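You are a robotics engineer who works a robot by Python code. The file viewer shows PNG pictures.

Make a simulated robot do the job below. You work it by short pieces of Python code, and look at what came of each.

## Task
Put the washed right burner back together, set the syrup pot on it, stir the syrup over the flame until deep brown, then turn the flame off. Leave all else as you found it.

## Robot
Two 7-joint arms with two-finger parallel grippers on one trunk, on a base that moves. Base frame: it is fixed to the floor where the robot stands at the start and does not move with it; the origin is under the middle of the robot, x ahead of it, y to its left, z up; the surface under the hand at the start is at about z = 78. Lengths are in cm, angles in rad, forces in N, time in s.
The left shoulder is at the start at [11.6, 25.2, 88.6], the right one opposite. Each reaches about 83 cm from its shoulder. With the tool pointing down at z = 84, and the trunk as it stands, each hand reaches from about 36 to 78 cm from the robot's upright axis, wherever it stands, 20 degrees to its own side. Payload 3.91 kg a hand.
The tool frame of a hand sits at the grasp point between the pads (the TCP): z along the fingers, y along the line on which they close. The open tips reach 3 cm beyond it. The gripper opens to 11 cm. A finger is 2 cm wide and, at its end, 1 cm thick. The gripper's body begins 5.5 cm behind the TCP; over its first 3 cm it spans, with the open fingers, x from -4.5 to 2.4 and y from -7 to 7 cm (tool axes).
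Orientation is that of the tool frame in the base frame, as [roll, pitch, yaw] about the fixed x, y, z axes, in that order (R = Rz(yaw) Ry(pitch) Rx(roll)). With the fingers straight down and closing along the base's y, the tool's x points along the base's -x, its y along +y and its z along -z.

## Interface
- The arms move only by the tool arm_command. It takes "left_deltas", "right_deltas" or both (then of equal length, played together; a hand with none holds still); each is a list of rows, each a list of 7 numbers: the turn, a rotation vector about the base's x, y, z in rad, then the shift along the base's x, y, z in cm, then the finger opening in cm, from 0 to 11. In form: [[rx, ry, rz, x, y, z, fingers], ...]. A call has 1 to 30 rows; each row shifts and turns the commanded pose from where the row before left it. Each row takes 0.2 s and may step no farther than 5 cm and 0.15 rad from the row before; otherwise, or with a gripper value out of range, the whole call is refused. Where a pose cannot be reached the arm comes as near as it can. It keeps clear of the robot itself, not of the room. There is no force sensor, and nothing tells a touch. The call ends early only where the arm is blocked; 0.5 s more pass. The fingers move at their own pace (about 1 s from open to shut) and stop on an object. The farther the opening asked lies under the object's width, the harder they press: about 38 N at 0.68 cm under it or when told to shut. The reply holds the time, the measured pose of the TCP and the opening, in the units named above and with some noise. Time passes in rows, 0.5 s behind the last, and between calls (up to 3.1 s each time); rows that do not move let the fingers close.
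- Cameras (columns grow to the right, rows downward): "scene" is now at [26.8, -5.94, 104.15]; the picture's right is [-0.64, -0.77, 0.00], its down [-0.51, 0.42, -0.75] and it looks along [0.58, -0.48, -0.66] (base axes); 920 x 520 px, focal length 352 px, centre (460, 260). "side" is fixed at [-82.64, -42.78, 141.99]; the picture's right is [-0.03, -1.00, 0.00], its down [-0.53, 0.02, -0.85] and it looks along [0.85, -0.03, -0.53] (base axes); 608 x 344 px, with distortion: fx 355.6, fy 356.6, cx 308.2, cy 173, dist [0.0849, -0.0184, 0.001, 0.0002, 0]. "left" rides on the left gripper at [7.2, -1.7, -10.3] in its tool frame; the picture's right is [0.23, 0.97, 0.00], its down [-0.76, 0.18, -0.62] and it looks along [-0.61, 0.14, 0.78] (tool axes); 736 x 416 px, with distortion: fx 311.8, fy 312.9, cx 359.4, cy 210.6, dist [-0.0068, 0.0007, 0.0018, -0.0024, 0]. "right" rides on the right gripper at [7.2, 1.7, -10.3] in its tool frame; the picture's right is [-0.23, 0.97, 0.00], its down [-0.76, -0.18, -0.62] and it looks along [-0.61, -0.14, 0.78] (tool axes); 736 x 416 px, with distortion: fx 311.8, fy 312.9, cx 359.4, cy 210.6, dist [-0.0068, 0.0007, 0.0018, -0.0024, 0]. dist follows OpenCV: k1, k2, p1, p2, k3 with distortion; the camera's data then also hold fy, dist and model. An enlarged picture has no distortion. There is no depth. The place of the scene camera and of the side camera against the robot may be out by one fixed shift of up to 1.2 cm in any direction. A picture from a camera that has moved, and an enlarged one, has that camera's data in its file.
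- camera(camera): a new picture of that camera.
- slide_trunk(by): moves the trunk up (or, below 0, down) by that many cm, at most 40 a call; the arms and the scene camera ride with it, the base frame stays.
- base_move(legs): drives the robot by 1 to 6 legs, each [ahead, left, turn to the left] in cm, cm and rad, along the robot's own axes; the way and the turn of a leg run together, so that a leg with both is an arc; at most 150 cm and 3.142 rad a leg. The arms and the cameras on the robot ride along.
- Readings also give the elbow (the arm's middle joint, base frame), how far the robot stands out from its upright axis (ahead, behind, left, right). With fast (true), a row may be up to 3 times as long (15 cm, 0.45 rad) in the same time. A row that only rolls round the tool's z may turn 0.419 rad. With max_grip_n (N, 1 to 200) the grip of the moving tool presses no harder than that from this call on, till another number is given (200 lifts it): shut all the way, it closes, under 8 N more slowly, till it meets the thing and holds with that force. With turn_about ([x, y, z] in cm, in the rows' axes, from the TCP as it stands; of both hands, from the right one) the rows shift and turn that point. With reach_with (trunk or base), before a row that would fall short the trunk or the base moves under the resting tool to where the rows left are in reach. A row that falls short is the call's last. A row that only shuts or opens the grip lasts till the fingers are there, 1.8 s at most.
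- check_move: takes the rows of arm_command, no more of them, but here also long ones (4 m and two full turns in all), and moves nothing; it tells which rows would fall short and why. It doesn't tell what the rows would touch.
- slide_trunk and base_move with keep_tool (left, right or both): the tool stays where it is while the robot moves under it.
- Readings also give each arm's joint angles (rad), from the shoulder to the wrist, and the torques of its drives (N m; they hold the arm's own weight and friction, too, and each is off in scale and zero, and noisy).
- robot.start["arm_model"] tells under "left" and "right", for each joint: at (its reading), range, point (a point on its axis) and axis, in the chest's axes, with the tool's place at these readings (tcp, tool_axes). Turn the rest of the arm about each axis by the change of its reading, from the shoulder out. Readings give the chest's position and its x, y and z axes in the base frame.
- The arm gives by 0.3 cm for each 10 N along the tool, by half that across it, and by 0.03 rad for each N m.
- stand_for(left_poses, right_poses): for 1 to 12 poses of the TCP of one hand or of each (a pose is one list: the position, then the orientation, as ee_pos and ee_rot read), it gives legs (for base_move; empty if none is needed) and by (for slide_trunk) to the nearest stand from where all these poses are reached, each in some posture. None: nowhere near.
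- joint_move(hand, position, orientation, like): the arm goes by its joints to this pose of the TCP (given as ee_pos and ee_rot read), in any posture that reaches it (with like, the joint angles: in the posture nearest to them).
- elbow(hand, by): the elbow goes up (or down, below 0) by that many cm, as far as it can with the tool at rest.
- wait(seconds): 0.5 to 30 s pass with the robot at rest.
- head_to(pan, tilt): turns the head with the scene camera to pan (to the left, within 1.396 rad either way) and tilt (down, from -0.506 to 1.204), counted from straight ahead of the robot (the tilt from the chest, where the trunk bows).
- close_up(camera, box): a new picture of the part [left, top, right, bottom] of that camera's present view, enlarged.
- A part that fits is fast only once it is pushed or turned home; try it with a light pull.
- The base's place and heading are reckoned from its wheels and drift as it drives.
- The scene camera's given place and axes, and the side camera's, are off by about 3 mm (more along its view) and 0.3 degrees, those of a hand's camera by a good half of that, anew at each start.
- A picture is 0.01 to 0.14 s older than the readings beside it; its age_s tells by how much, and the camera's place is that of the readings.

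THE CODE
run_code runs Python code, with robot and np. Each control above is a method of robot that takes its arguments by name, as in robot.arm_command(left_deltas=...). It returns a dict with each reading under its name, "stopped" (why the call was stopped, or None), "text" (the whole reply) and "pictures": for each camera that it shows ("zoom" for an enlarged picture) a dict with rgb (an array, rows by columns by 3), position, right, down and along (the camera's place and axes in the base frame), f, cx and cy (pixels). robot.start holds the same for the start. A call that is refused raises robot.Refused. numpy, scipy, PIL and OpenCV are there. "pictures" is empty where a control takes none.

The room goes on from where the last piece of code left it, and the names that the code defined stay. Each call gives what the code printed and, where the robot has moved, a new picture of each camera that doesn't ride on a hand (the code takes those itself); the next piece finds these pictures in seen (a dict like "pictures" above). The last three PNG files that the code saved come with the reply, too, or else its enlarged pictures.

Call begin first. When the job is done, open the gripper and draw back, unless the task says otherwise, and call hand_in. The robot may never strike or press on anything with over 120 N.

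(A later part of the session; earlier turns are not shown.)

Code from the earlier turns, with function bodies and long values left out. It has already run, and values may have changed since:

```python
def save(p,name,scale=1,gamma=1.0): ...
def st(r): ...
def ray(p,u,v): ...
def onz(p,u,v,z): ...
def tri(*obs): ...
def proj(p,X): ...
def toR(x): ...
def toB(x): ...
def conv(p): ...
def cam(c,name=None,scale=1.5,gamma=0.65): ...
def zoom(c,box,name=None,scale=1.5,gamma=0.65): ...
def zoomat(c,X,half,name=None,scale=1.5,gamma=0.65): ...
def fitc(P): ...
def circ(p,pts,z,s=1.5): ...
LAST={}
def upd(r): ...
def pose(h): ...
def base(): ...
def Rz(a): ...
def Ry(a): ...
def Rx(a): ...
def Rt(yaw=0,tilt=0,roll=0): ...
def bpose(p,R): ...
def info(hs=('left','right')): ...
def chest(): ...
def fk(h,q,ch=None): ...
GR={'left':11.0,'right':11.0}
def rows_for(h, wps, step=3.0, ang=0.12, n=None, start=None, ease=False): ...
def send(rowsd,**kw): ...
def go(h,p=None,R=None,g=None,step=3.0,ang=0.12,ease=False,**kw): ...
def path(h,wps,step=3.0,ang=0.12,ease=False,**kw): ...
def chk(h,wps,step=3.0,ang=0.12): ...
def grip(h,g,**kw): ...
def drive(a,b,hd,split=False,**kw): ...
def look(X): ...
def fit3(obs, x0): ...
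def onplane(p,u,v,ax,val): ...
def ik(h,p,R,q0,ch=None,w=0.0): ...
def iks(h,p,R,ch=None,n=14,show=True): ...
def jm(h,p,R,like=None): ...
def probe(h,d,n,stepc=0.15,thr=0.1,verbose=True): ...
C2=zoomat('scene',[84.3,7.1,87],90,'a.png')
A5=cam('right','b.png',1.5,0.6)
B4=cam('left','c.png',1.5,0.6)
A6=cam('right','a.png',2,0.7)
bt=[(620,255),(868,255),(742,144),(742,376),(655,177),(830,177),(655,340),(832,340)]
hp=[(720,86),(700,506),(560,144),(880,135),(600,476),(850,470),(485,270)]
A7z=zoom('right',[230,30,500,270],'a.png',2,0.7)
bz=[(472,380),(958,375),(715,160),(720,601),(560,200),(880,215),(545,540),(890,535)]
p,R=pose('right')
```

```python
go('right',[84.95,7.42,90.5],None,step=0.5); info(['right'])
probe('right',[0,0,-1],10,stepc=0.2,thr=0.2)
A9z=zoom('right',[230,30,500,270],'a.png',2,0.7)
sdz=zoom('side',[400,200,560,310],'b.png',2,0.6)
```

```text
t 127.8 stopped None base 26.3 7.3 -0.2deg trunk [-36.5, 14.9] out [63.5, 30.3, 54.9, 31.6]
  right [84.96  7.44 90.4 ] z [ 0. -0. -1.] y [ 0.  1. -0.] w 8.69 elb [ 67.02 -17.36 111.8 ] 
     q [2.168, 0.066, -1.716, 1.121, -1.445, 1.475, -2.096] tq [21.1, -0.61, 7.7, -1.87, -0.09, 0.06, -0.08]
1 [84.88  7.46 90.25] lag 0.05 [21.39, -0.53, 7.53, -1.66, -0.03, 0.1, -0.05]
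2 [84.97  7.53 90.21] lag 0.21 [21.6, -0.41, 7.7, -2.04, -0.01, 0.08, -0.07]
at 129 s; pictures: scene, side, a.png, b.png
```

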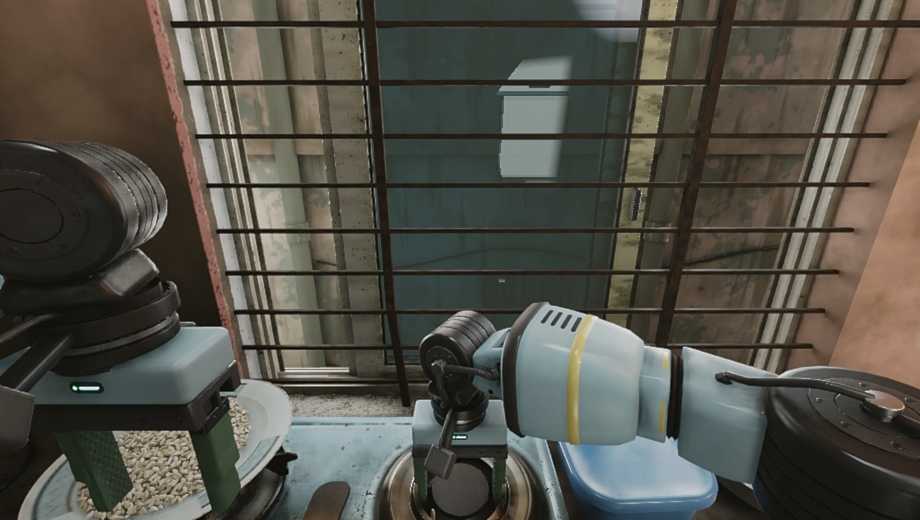

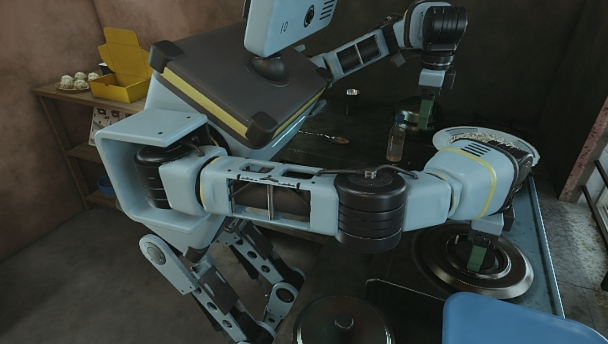

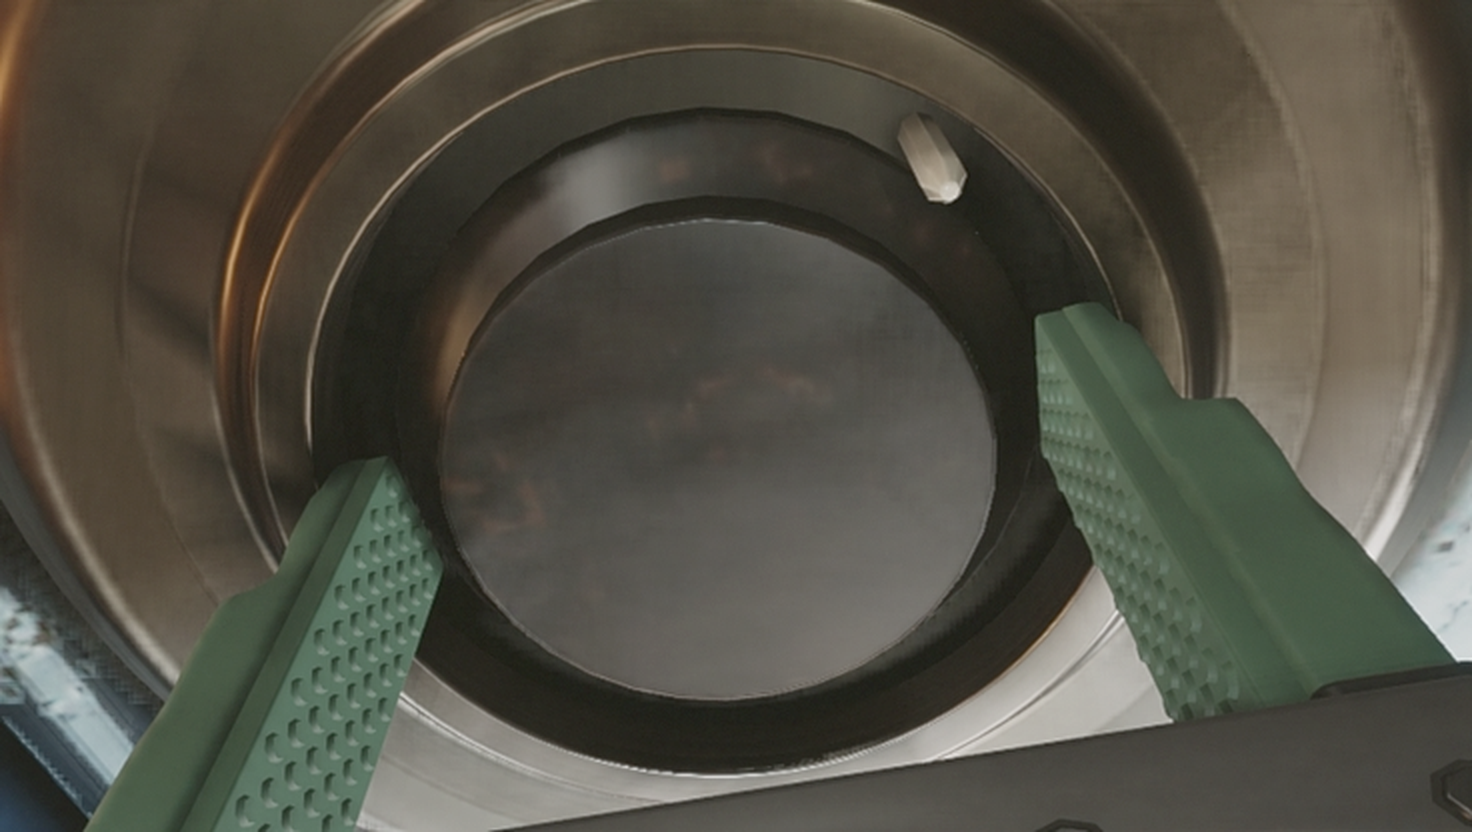

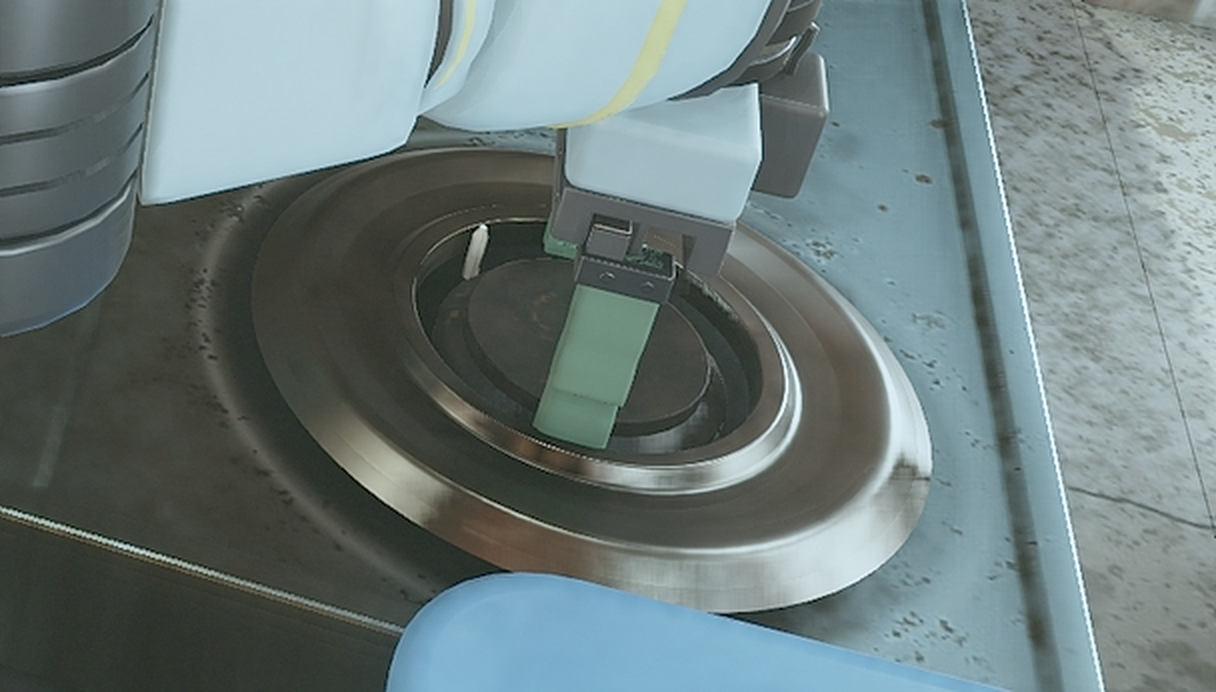

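```python
def probe(h,d,n,stepc=0.15,thr=0.3,dtq=2.0,verbose=True):
    d=np.array(d,float); d/=np.linalg.norm(d); p0=pose(h)[0]; tq0=np.array(LAST[h+'_joint torques'])
    for i in range(1,n+1):
        send({h:[[0,0,0]+[float(x) for x in toB(d*stepc)]+[GR[h]]]})
        p=pose(h)[0]; lag=i*stepc-(p-p0)@d; dt=np.array(LAST[h+'_joint torques'])-tq0
        if verbose: print(i,p,'lag %.2f'%lag,dt)
        if lag>thr or LAST['stopped'] or np.abs(dt).max()>dtq: return p,lag
    return p,lag
probe('right',[0,0,-1],8,stepc=0.2)
A9z=zoom('right',[230,30,500,270],'a.png',2,0.7)
sdz=zoom('side',[400,200,560,310],'b.png',2,0.6)
```

```text
1 [85.09  7.44 89.89] lag -0.12 [ 0.17 -0.24  0.19  0.27 -0.05  0.04 -0.01]
2 [84.9   7.6  89.83] lag 0.02 [-1.1  -0.46 -0.46  0.23 -0.07 -0.12 -0.01]
3 [84.89  7.61 89.82] lag 0.21 [-2.63 -0.52 -1.08  0.01  0.05 -0.14 -0.03]
at 130 s; pictures: scene, side, a.png, b.png
```

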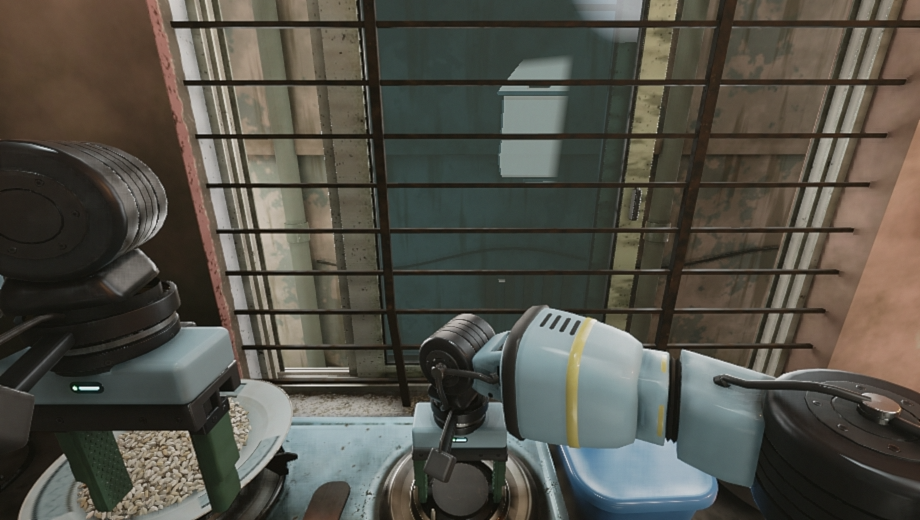

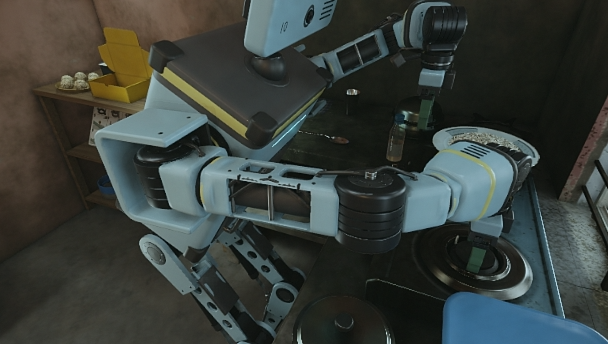

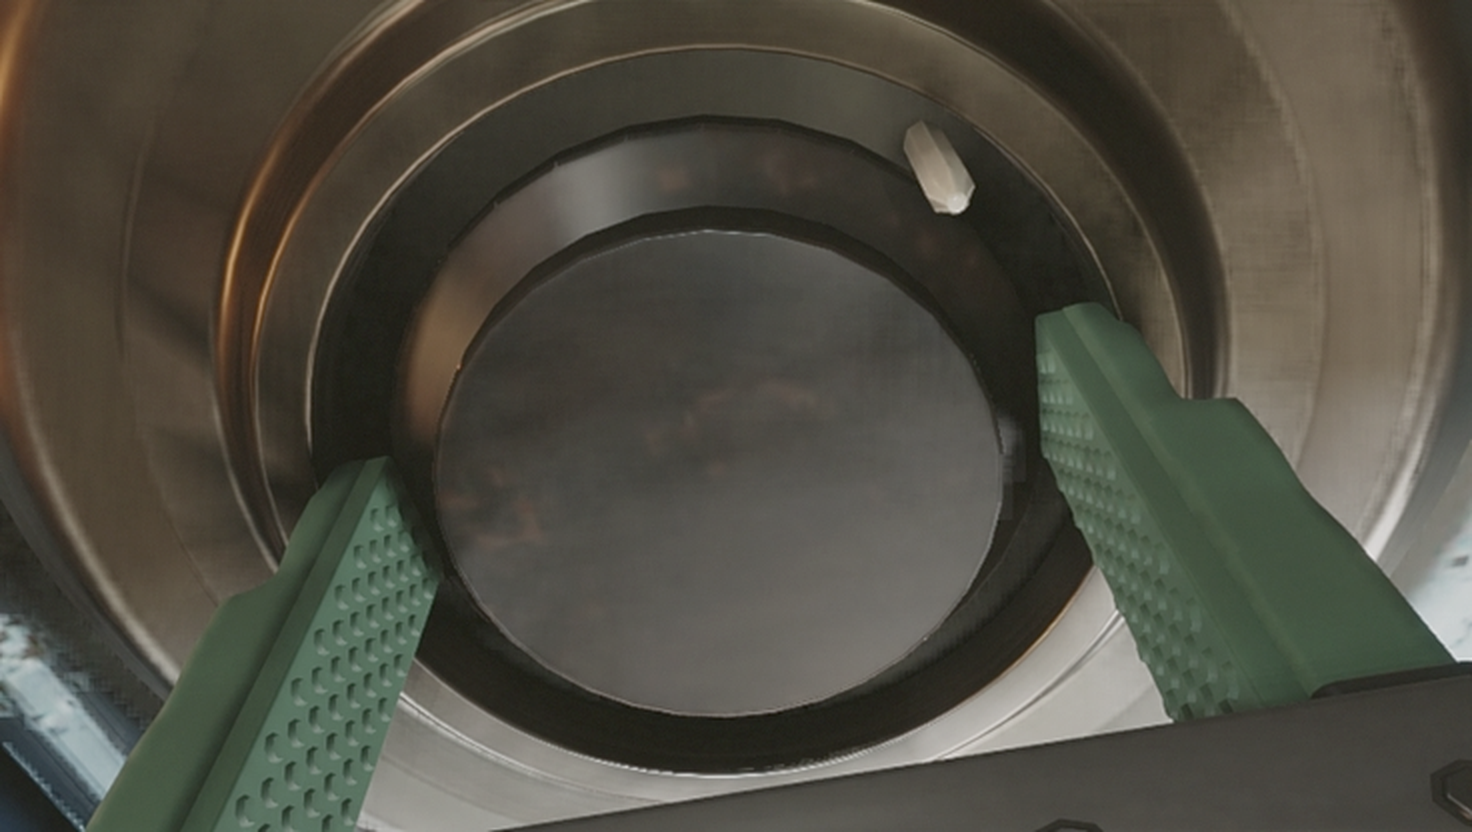

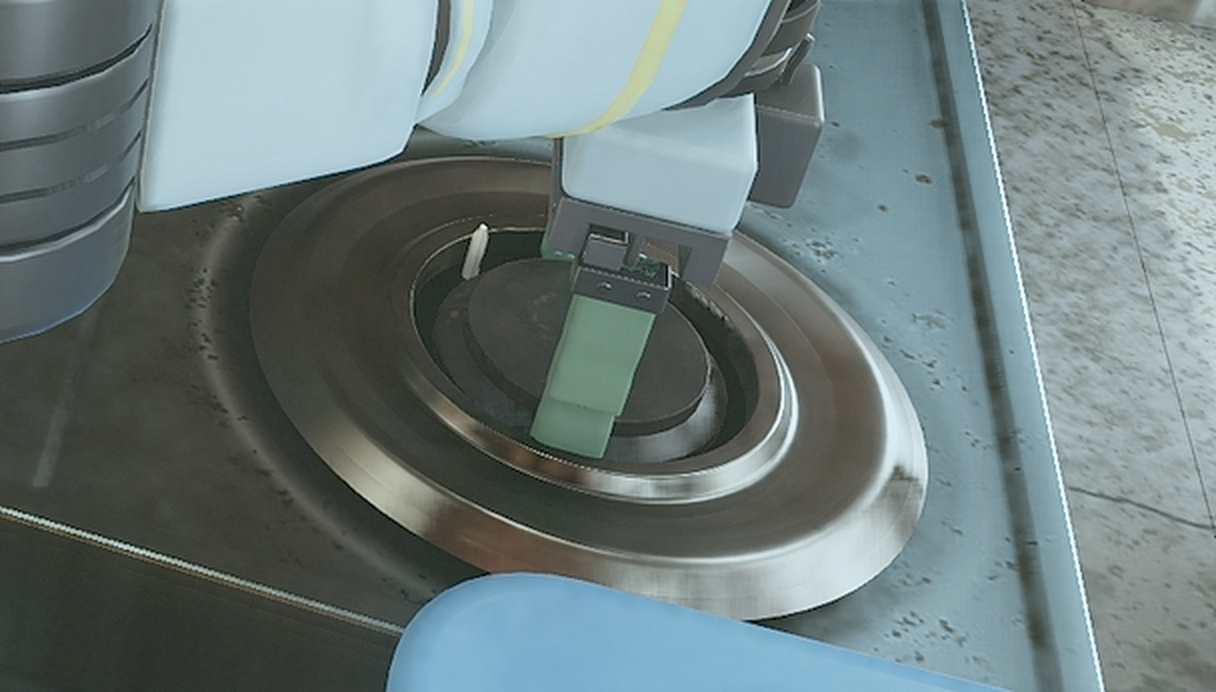

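```python
send({'right':[[0,0,0,0,0,0.35,9.2]]}); print(pose('right')[0])
grip('right',8.1); upd(robot.wait(seconds=0.5)); info(['right'])
A10=zoom('right',[230,30,500,270],'a.png',2,0.7)
p=pose('right')[0]
go('right',p+[0,0,3],None,step=1); go('right',p+[1,0,11],None,step=2)
A11=cam('right','b.png',2,0.7)
sdz=zoom('side',[400,200,560,310],'c.png',2,0.6)
```

```text
[85.01  7.63 89.84]
t 132.1 stopped None base 26.3 7.3 -0.2deg trunk [-36.5, 14.9] out [63.5, 30.3, 54.9, 31.5]
  right [84.9   7.49 89.99] z [ 0. -0. -1.] y [ 0.  1. -0.] w 8.35 elb [ 66.97 -17.62 111.81] 
     q [2.159, 0.063, -1.721, 1.117, -1.45, 1.47, -2.096] tq [21.28, 0.11, 8.02, -1.83, 0.06, 0.09, -0.11]
at 135 s; pictures: scene, side, a.png, b.png, c.png
```

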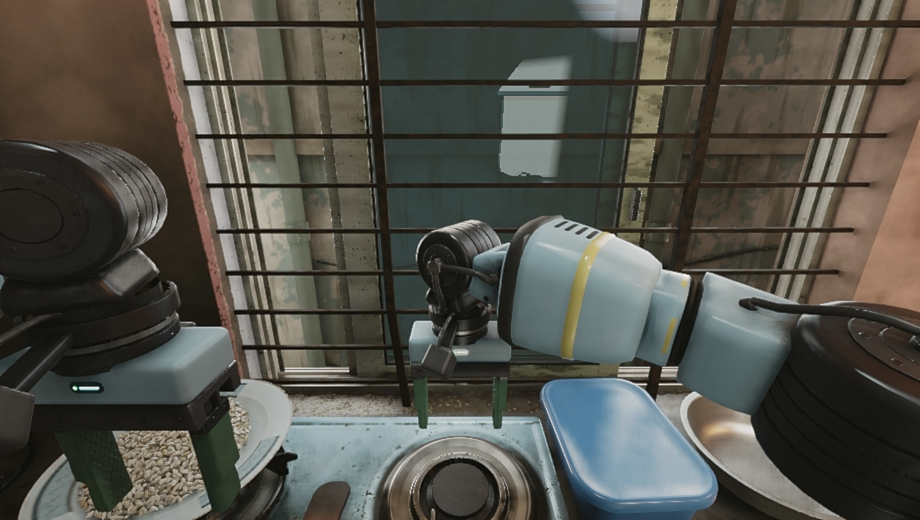

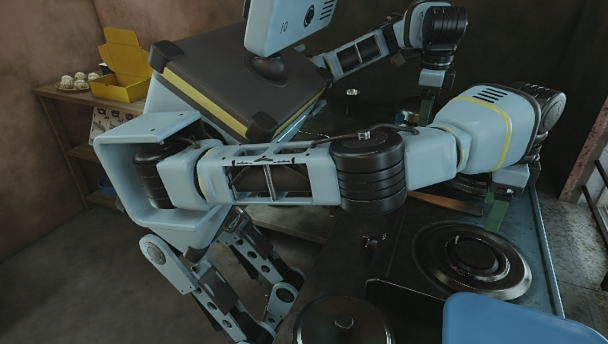

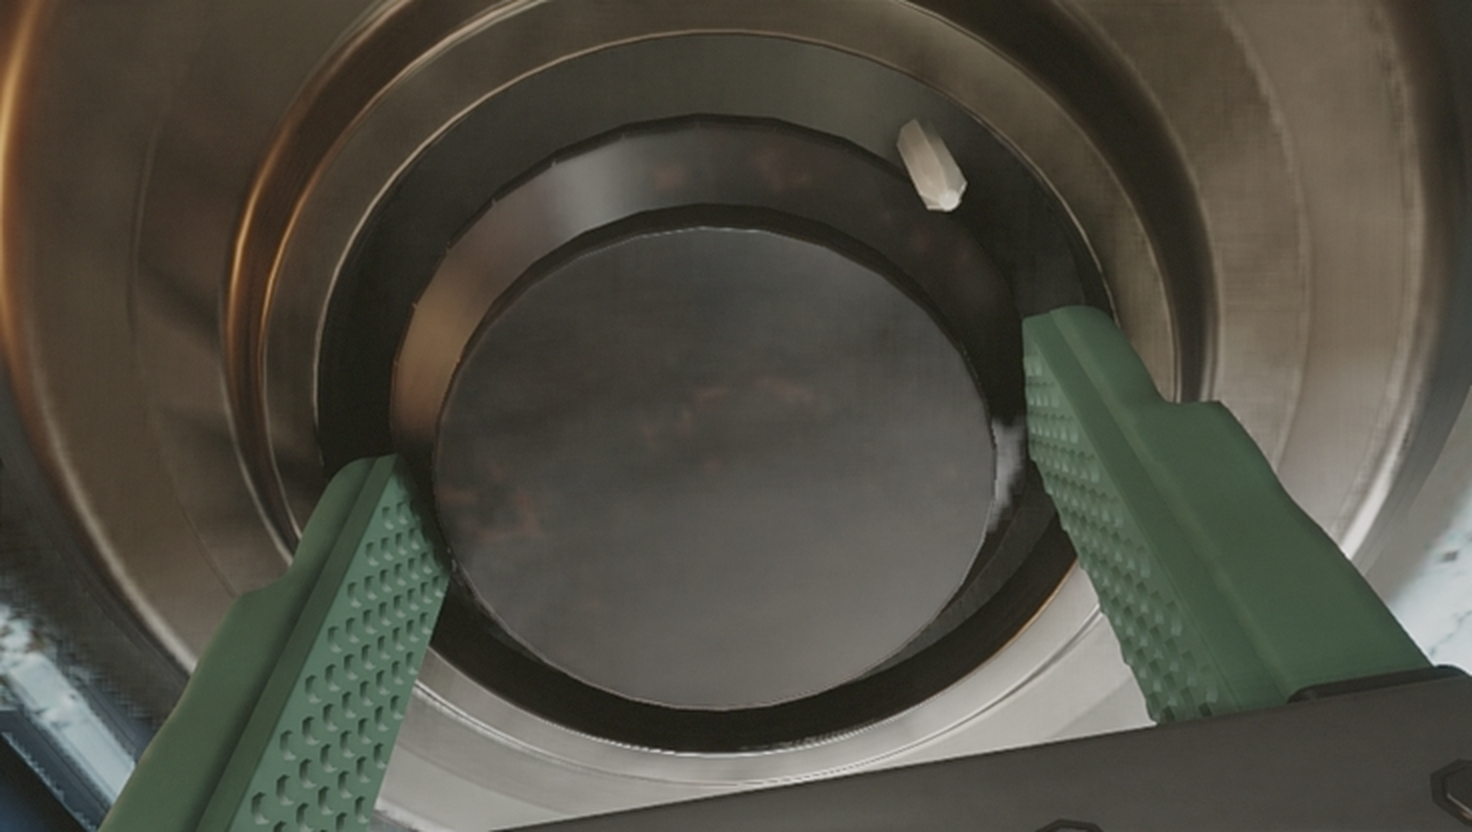

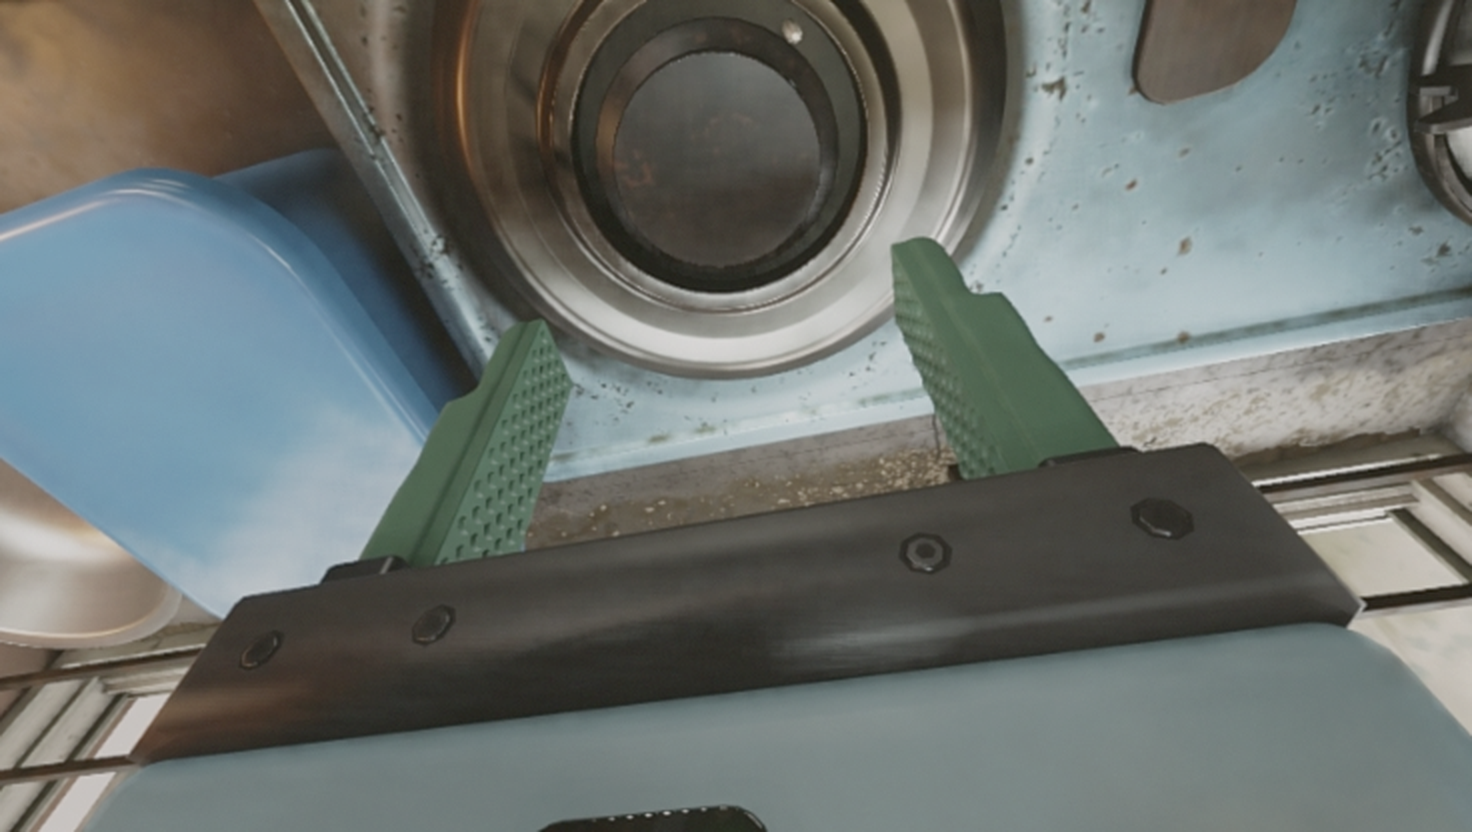

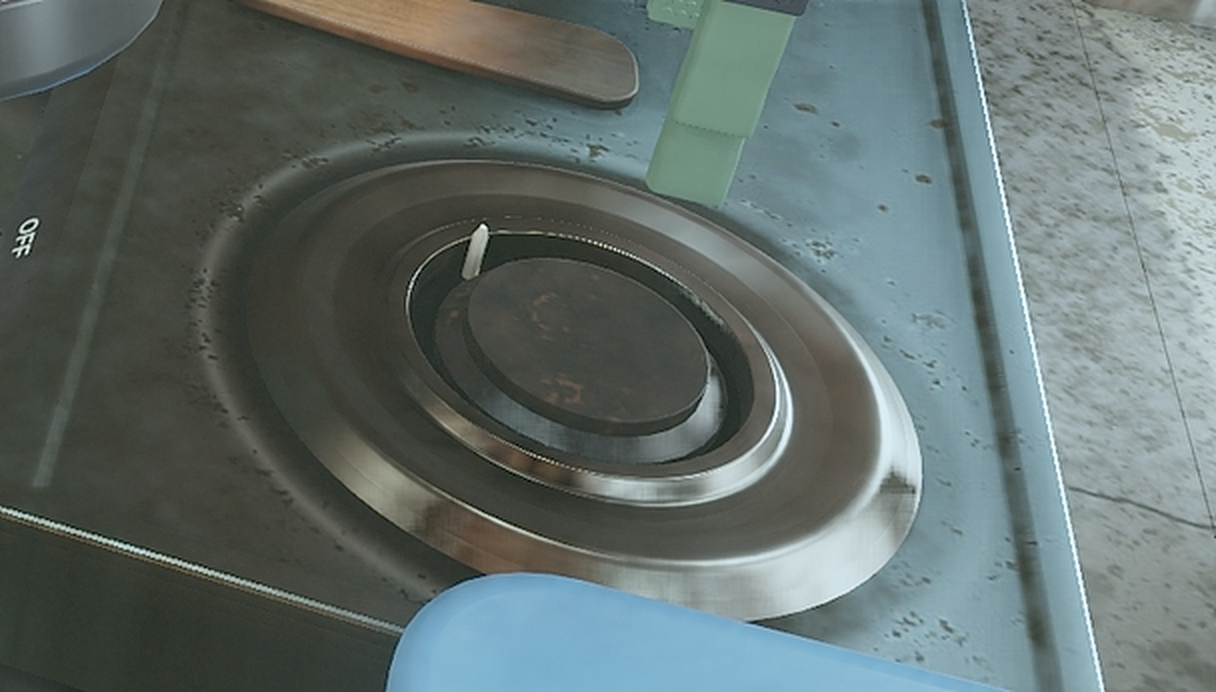

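```python
go('right',[69,-16,109],Rt(0,0),10.0); grip('left',10.0)
look([88,90,80]); G0=cam('scene')
drive(14,21,90); info()
look([1.5,77,78])
E1=cam('scene'); E2=zoomat('scene',[1.5,77.5,78.5],75,'a.png',gamma=0.55)
E3=cam('left','b.png',2,0.6)
```

```text
t 144.8 stopped None base 14.1 20.6 90.2deg trunk [-36.4, 15.0] out [47.9, 30.3, 54.9, 55.7]
  left [ -8.09  63.61 108.94] z [ 0. -0. -1.] y [-1.  0. -0.] w 9.97 elb [-34.49  49.45 119.82] 
     q [2.513, 0.855, -1.518, 1.972, 1.981, -1.792, 1.168] tq [14.53, -1.26, 8.71, -2.55, 0.07, -0.04, 0.06]
  right [ 36.82  63.13 109.01] z [-0.  0. -1.] y [-1.  0.  0.] w 9.96 elb [ 63.24  49.   119.52] 
     q [2.508, 0.885, -1.501, 1.993, -1.162, 1.808, -1.97] tq [13.99, -3.15, 7.79, -3.38, -0.02, 0.14, -0.08]
at 146 s; pictures: scene, side, a.png, b.png
```

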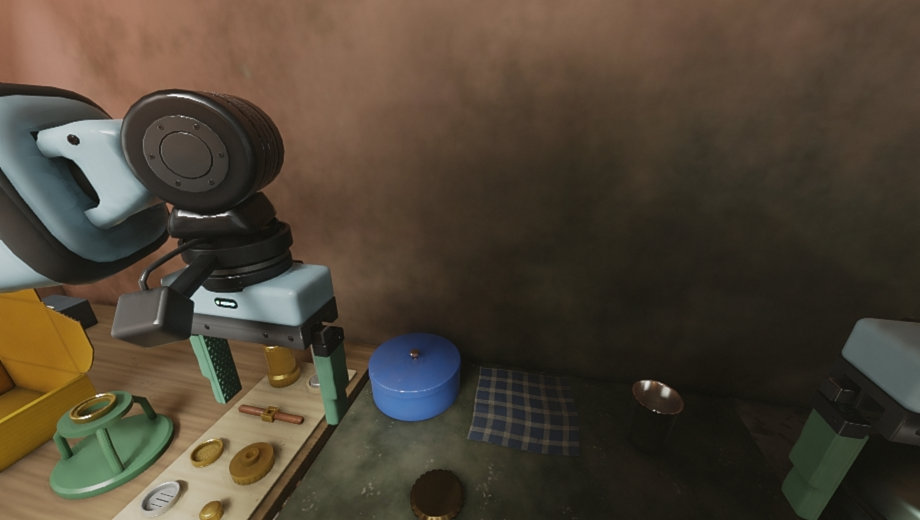

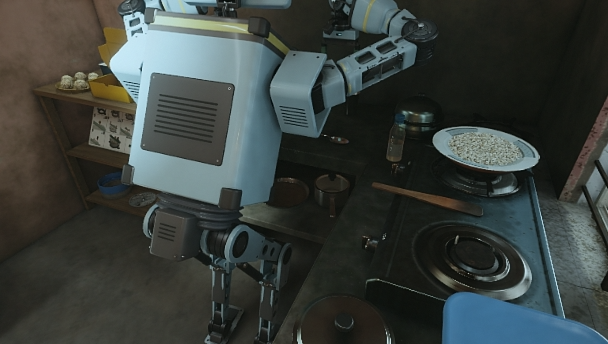

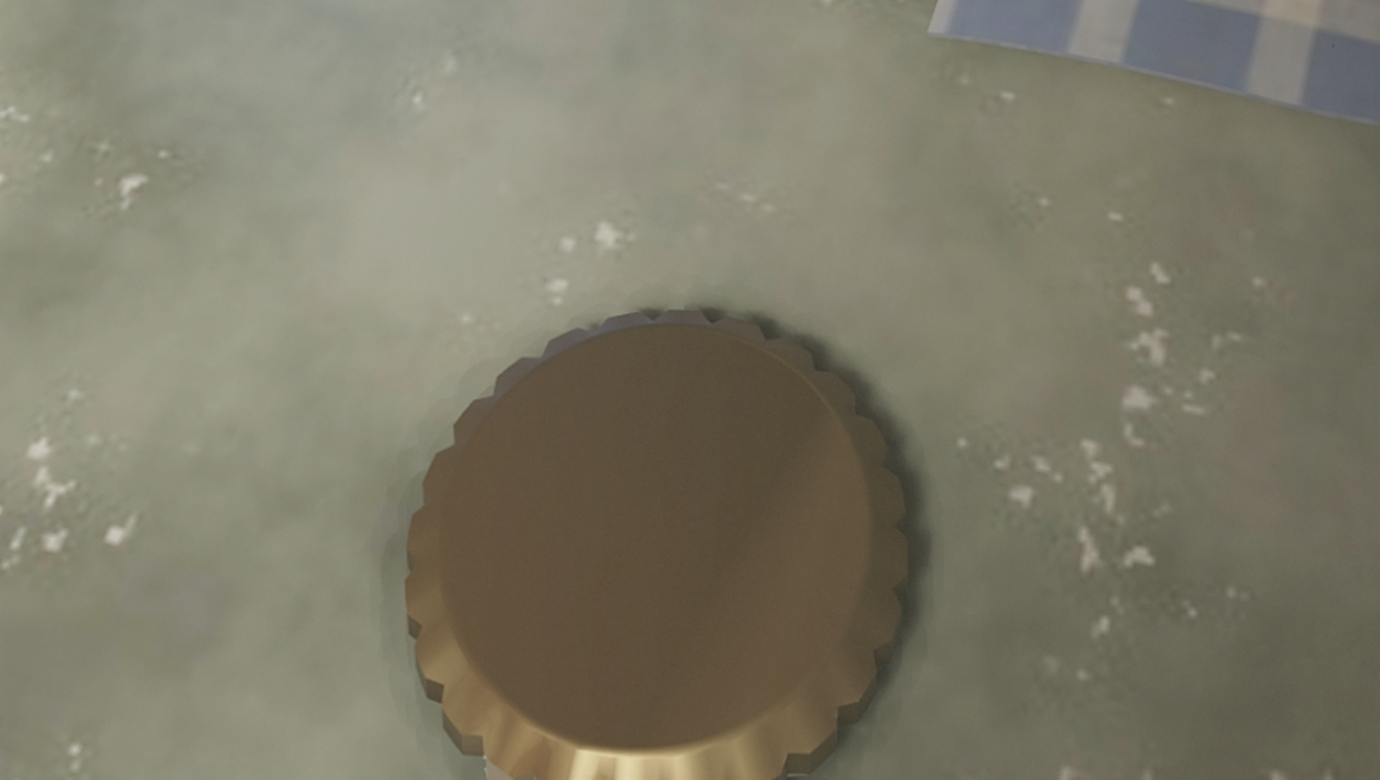

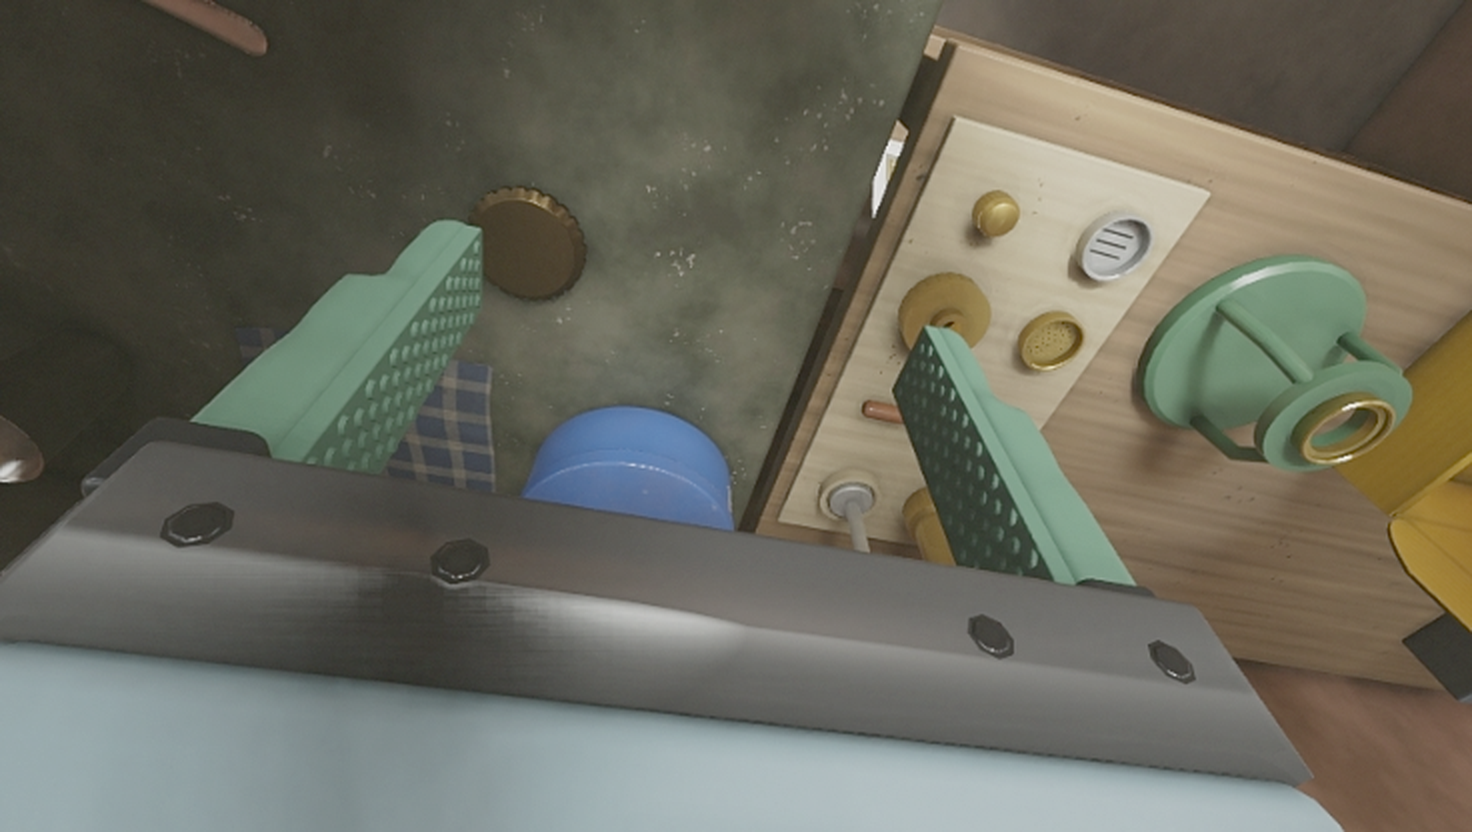

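```python
def look(X):
    c,C=chest(); b=base(); o=c+C@np.array([3,0,22]); d=Rz(-b[2])@(np.array(X,float)-o)
    pan=np.arctan2(d[1],d[0]); tilt=np.arctan2(-d[2],np.hypot(d[0],d[1]))
    return upd(robot.head_to(pan=float(np.clip(pan,-1.39,1.39)),tilt=float(np.clip(tilt,-0.5,1.2))))
c,r_,e=circ(E3,[(520,186),(586,250),(535,300),(478,208),(565,205),(575,282),(495,285)],78.5,2); print(c,r_,e)
go('left',[c[0],c[1]-1,98],Rt(95,0)); go('left',[c[0],c[1],84.5],None); look([c[0],c[1],78]); info(['left'])
B5=cam('left','a.png',2,0.6)
```

```text
[ 2.59 76.19] 4.006135275414892 0.16496950889395068
t 151.1 stopped None base 14.1 20.6 90.2deg trunk [-36.4, 15.0] out [60.7, 30.3, 43.7, 55.7]
  left [ 2.57 76.21 84.53] z [ 0. -0. -1.] y [-1.   -0.09 -0.  ] w 9.97 elb [-22.4   59.3  109.17] 
     q [2.1, 0.433, -1.765, 1.504, 1.592, -1.377, 1.157] tq [19.93, 0.84, 9.44, -0.23, 0.06, 0.0, 0.05]
at 151 s; pictures: scene, side, a.png
```

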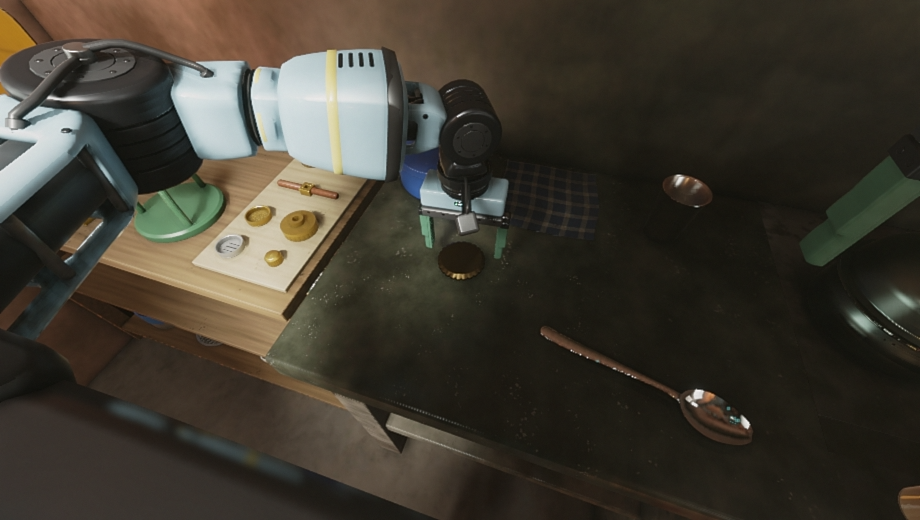

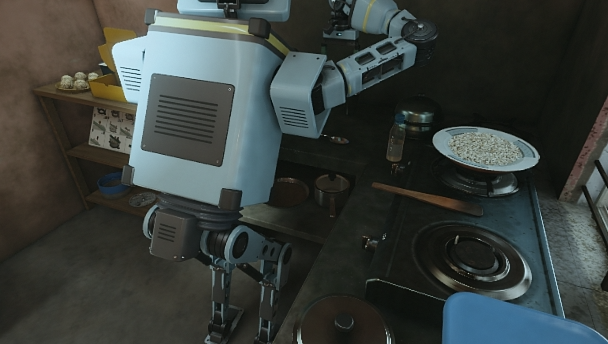

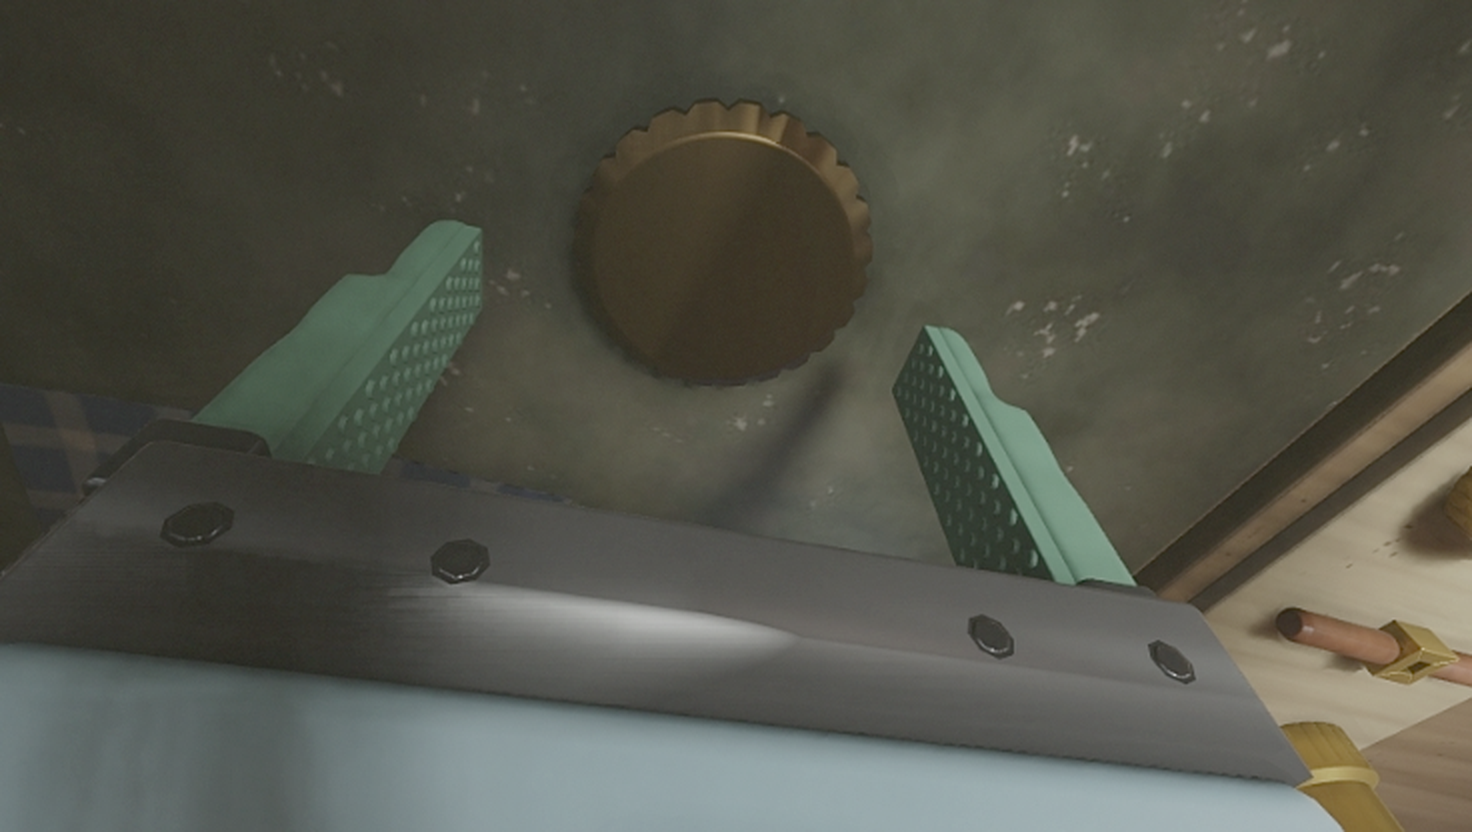

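```python
pts=[(577,240),(873,240),(722,99),(722,386),(615,152),(835,148),(610,340),(835,340)]
c,r_,e=circ(B5,pts,78.45,2); print(c,r_,e)
go('left',[c[0],c[1],82.6],None,9.0,step=1); go('left',[c[0],c[1],81.4],None,step=0.6); info(['left'])
probe('left',[0,0,-1],6,stepc=0.12,thr=0.2,dtq=1.2)
grip('left',0.0,max_grip_n=15); upd(robot.wait(seconds=0.5)); info(['left'])
K0=zoom('left',[240,40,480,240],'a.png',2,0.6)
go('left',pose('left')[0]+[0,0,1.7],None,step=0.5); info(['left'])
K1=zoom('left',[240,40,480,240])
upd(robot.wait(seconds=15)); info(['left'])
K2=zoom('left',[240,40,480,240],'b.png',2,0.6)
```

```text
[ 2.43 76.17] 4.158382824723755 0.08509008806073215
t 152.9 stopped None base 14.1 20.6 90.2deg trunk [-36.9, 14.6] out [60.6, 30.2, 43.6, 55.7]
  left [ 2.27 76.17 81.42] z [ 0. -0. -1.] y [-1.   -0.09 -0.  ] w 8.96 elb [-22.51  59.14 108.34] 
     q [2.032, 0.428, -1.792, 1.48, 1.545, -1.321, 1.15] tq [20.22, 1.56, 9.44, 0.24, 0.04, 0.07, 0.07]
1 [ 2.26 76.12 81.33] lag 0.03 [-0.12 -0.73  0.14 -0.57 -0.03 -0.03 -0.08]
2 [ 2.25 76.16 81.17] lag -0.01 [-0.47 -0.95 -0.03 -0.3  -0.04  0.01 -0.07]
3 [ 2.21 76.09 81.05] lag -0.01 [-0.52 -0.77  0.02 -0.07 -0.02 -0.07 -0.04]
4 [ 2.22 76.09 81.  ] lag 0.06 [-0.55 -1.22 -0.35 -0.37  0.01 -0.12  0.03]
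t 156.3 stopped None base 14.1 20.6 90.2deg trunk [-36.9, 14.6] out [60.6, 30.2, 43.5, 55.7]
  left [ 2.27 76.19 81.01] z [-0. -0. -1.] y [-1.   -0.09  0.  ] w 7.87 elb [-21.95  58.91 107.82] 
     q [2.025, 0.422, -1.794, 1.475, 1.538, -1.318, 1.152] tq [18.87, 0.83, 8.83, 0.13, 0.08, 0.08, 0.04]
t 157.5 stopped None base 14.1 20.6 90.2deg trunk [-36.9, 14.6] out [60.5, 30.2, 43.7, 55.7]
  left [ 2.33 75.91 82.68] z [-0. -0. -1.] y [-1.   -0.09  0.  ] w 7.87 elb [-22.6   58.95 108.62] 
     q [2.047, 0.431, -1.778, 1.492, 1.552, -1.347, 1.155] tq [21.06, 1.21, 10.09, -0.3, 0.08, -0.09, 0.0]
t 172.5 stopped None base 14.1 20.6 90.2deg trunk [-36.9, 14.6] out [60.6, 30.1, 43.7, 55.7]
  left [ 2.33 75.94 82.66] z [-0. -0. -1.] y [-1.   -0.09  0.  ] w 7.87 elb [-22.6   58.95 108.62] 
     q [2.046, 0.431, -1.777, 1.492, 1.552, -1.346, 1.155] tq [20.71, 1.08, 10.09, -0.03, 0.05, -0.01, 0.05]
at 172 s; pictures: scene, side, a.png, b.png
```

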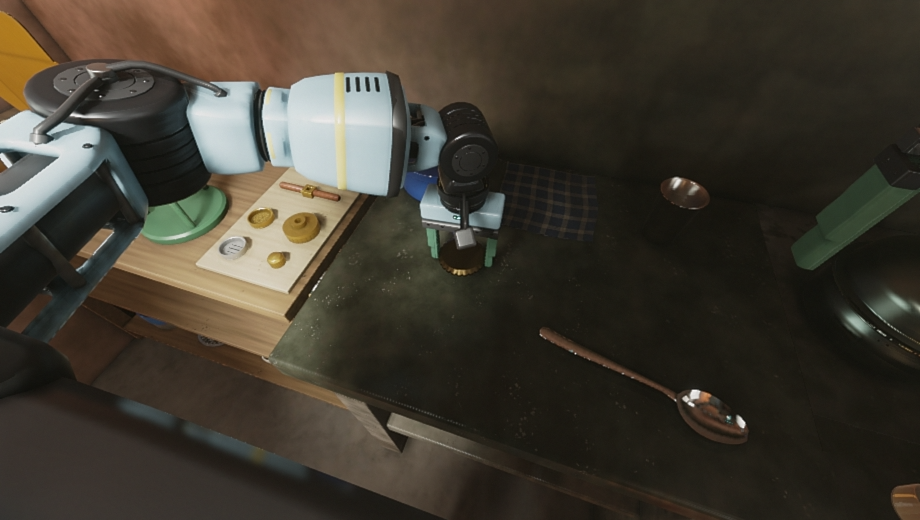

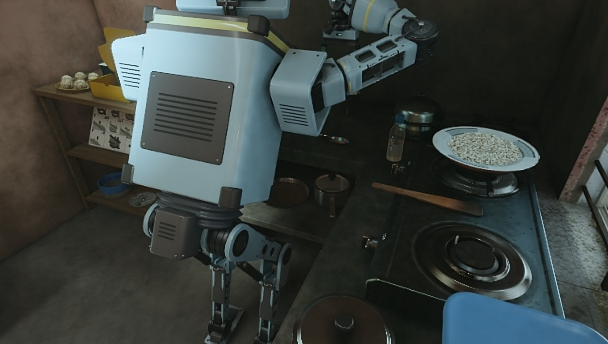

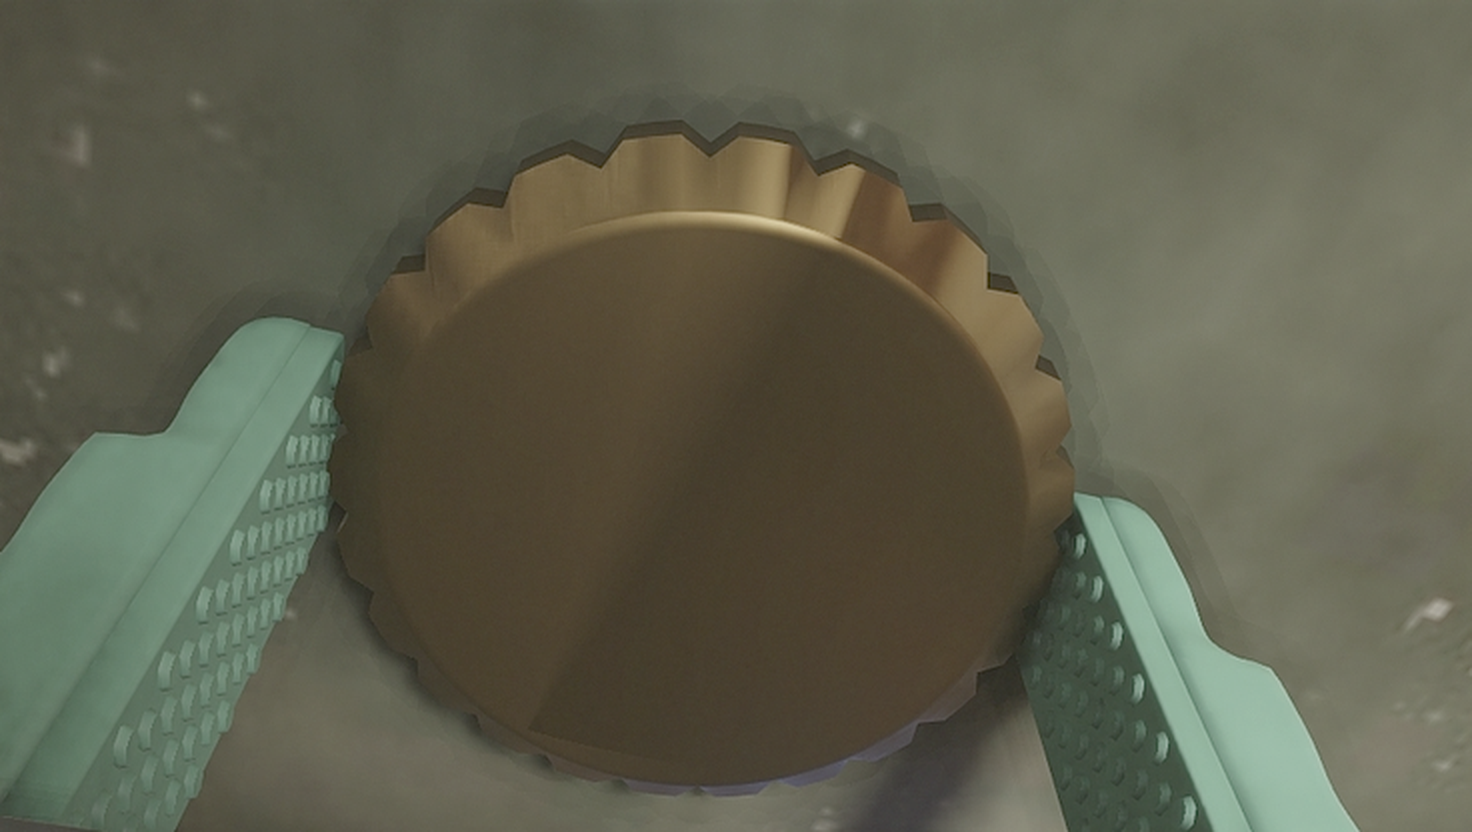

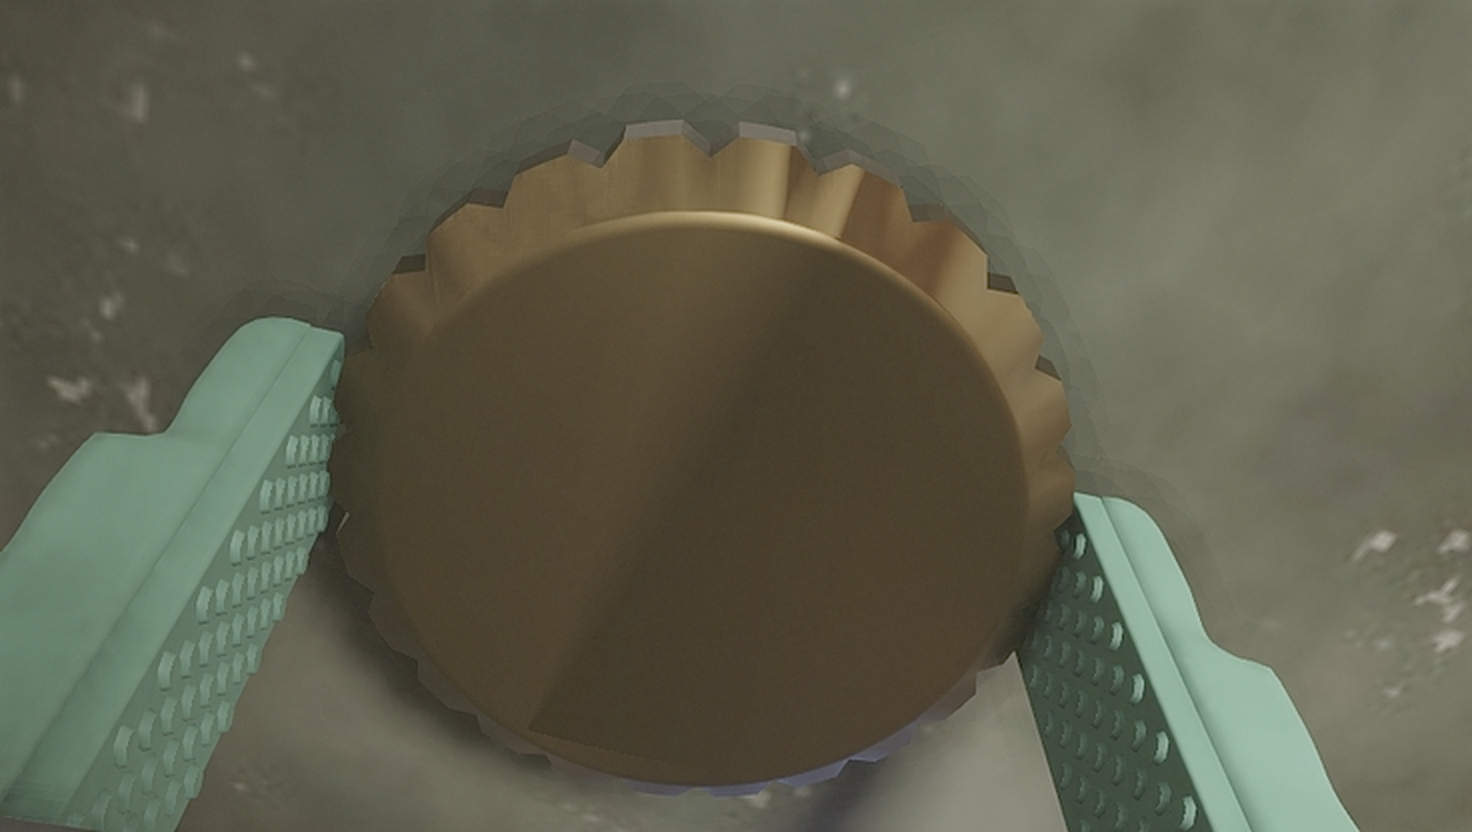

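```python
p=pose('left')[0]
path('left',[(p+[2,-2,0.5],),(p+[0,-4,0],),(p+[3,-3,1],),(p+[4,-4,0],)],step=2.0)
print(LAST['left_gripper_width']); K3=zoom('left',[240,40,480,240],'a.png',2,0.6)
ok=LAST['left_gripper_width']>7.7
for z in (86,91,97,103):
    if not ok: break
    go('left',[6.5,72,z],None,step=1.2,ease=True); print(z,LAST['left_gripper_width']); ok=LAST['left_gripper_width']>7.7
K4=zoom('left',[240,40,480,240],'b.png',2,0.6); info()
```

```text
7.87
86 7.87
91 7.87
97 7.87
103 7.87
t 181.1 stopped None base 14.1 20.6 90.2deg trunk [-36.9, 14.6] out [56.1, 30.1, 41.3, 55.7]
  left [  6.58  71.87 103.1 ] z [-0. -0. -1.] y [-1.   -0.09  0.  ] w 7.87 elb [-21.22  58.28 118.97] 
     q [2.347, 0.387, -1.595, 1.592, 1.82, -1.644, 1.299] tq [19.89, 1.19, 10.08, -1.58, 0.09, -0.08, 0.04]
  right [ 36.85  63.22 109.11] z [-0.  0. -1.] y [-1.  0.  0.] w 9.96 elb [ 63.43  48.81 120.04] 
     q [2.491, 0.888, -1.515, 2.002, -1.175, 1.791, -1.974] tq [14.55, -2.45, 7.76, -3.28, 0.04, 0.26, -0.06]
at 181 s; pictures: scene, side, a.png, b.png
```

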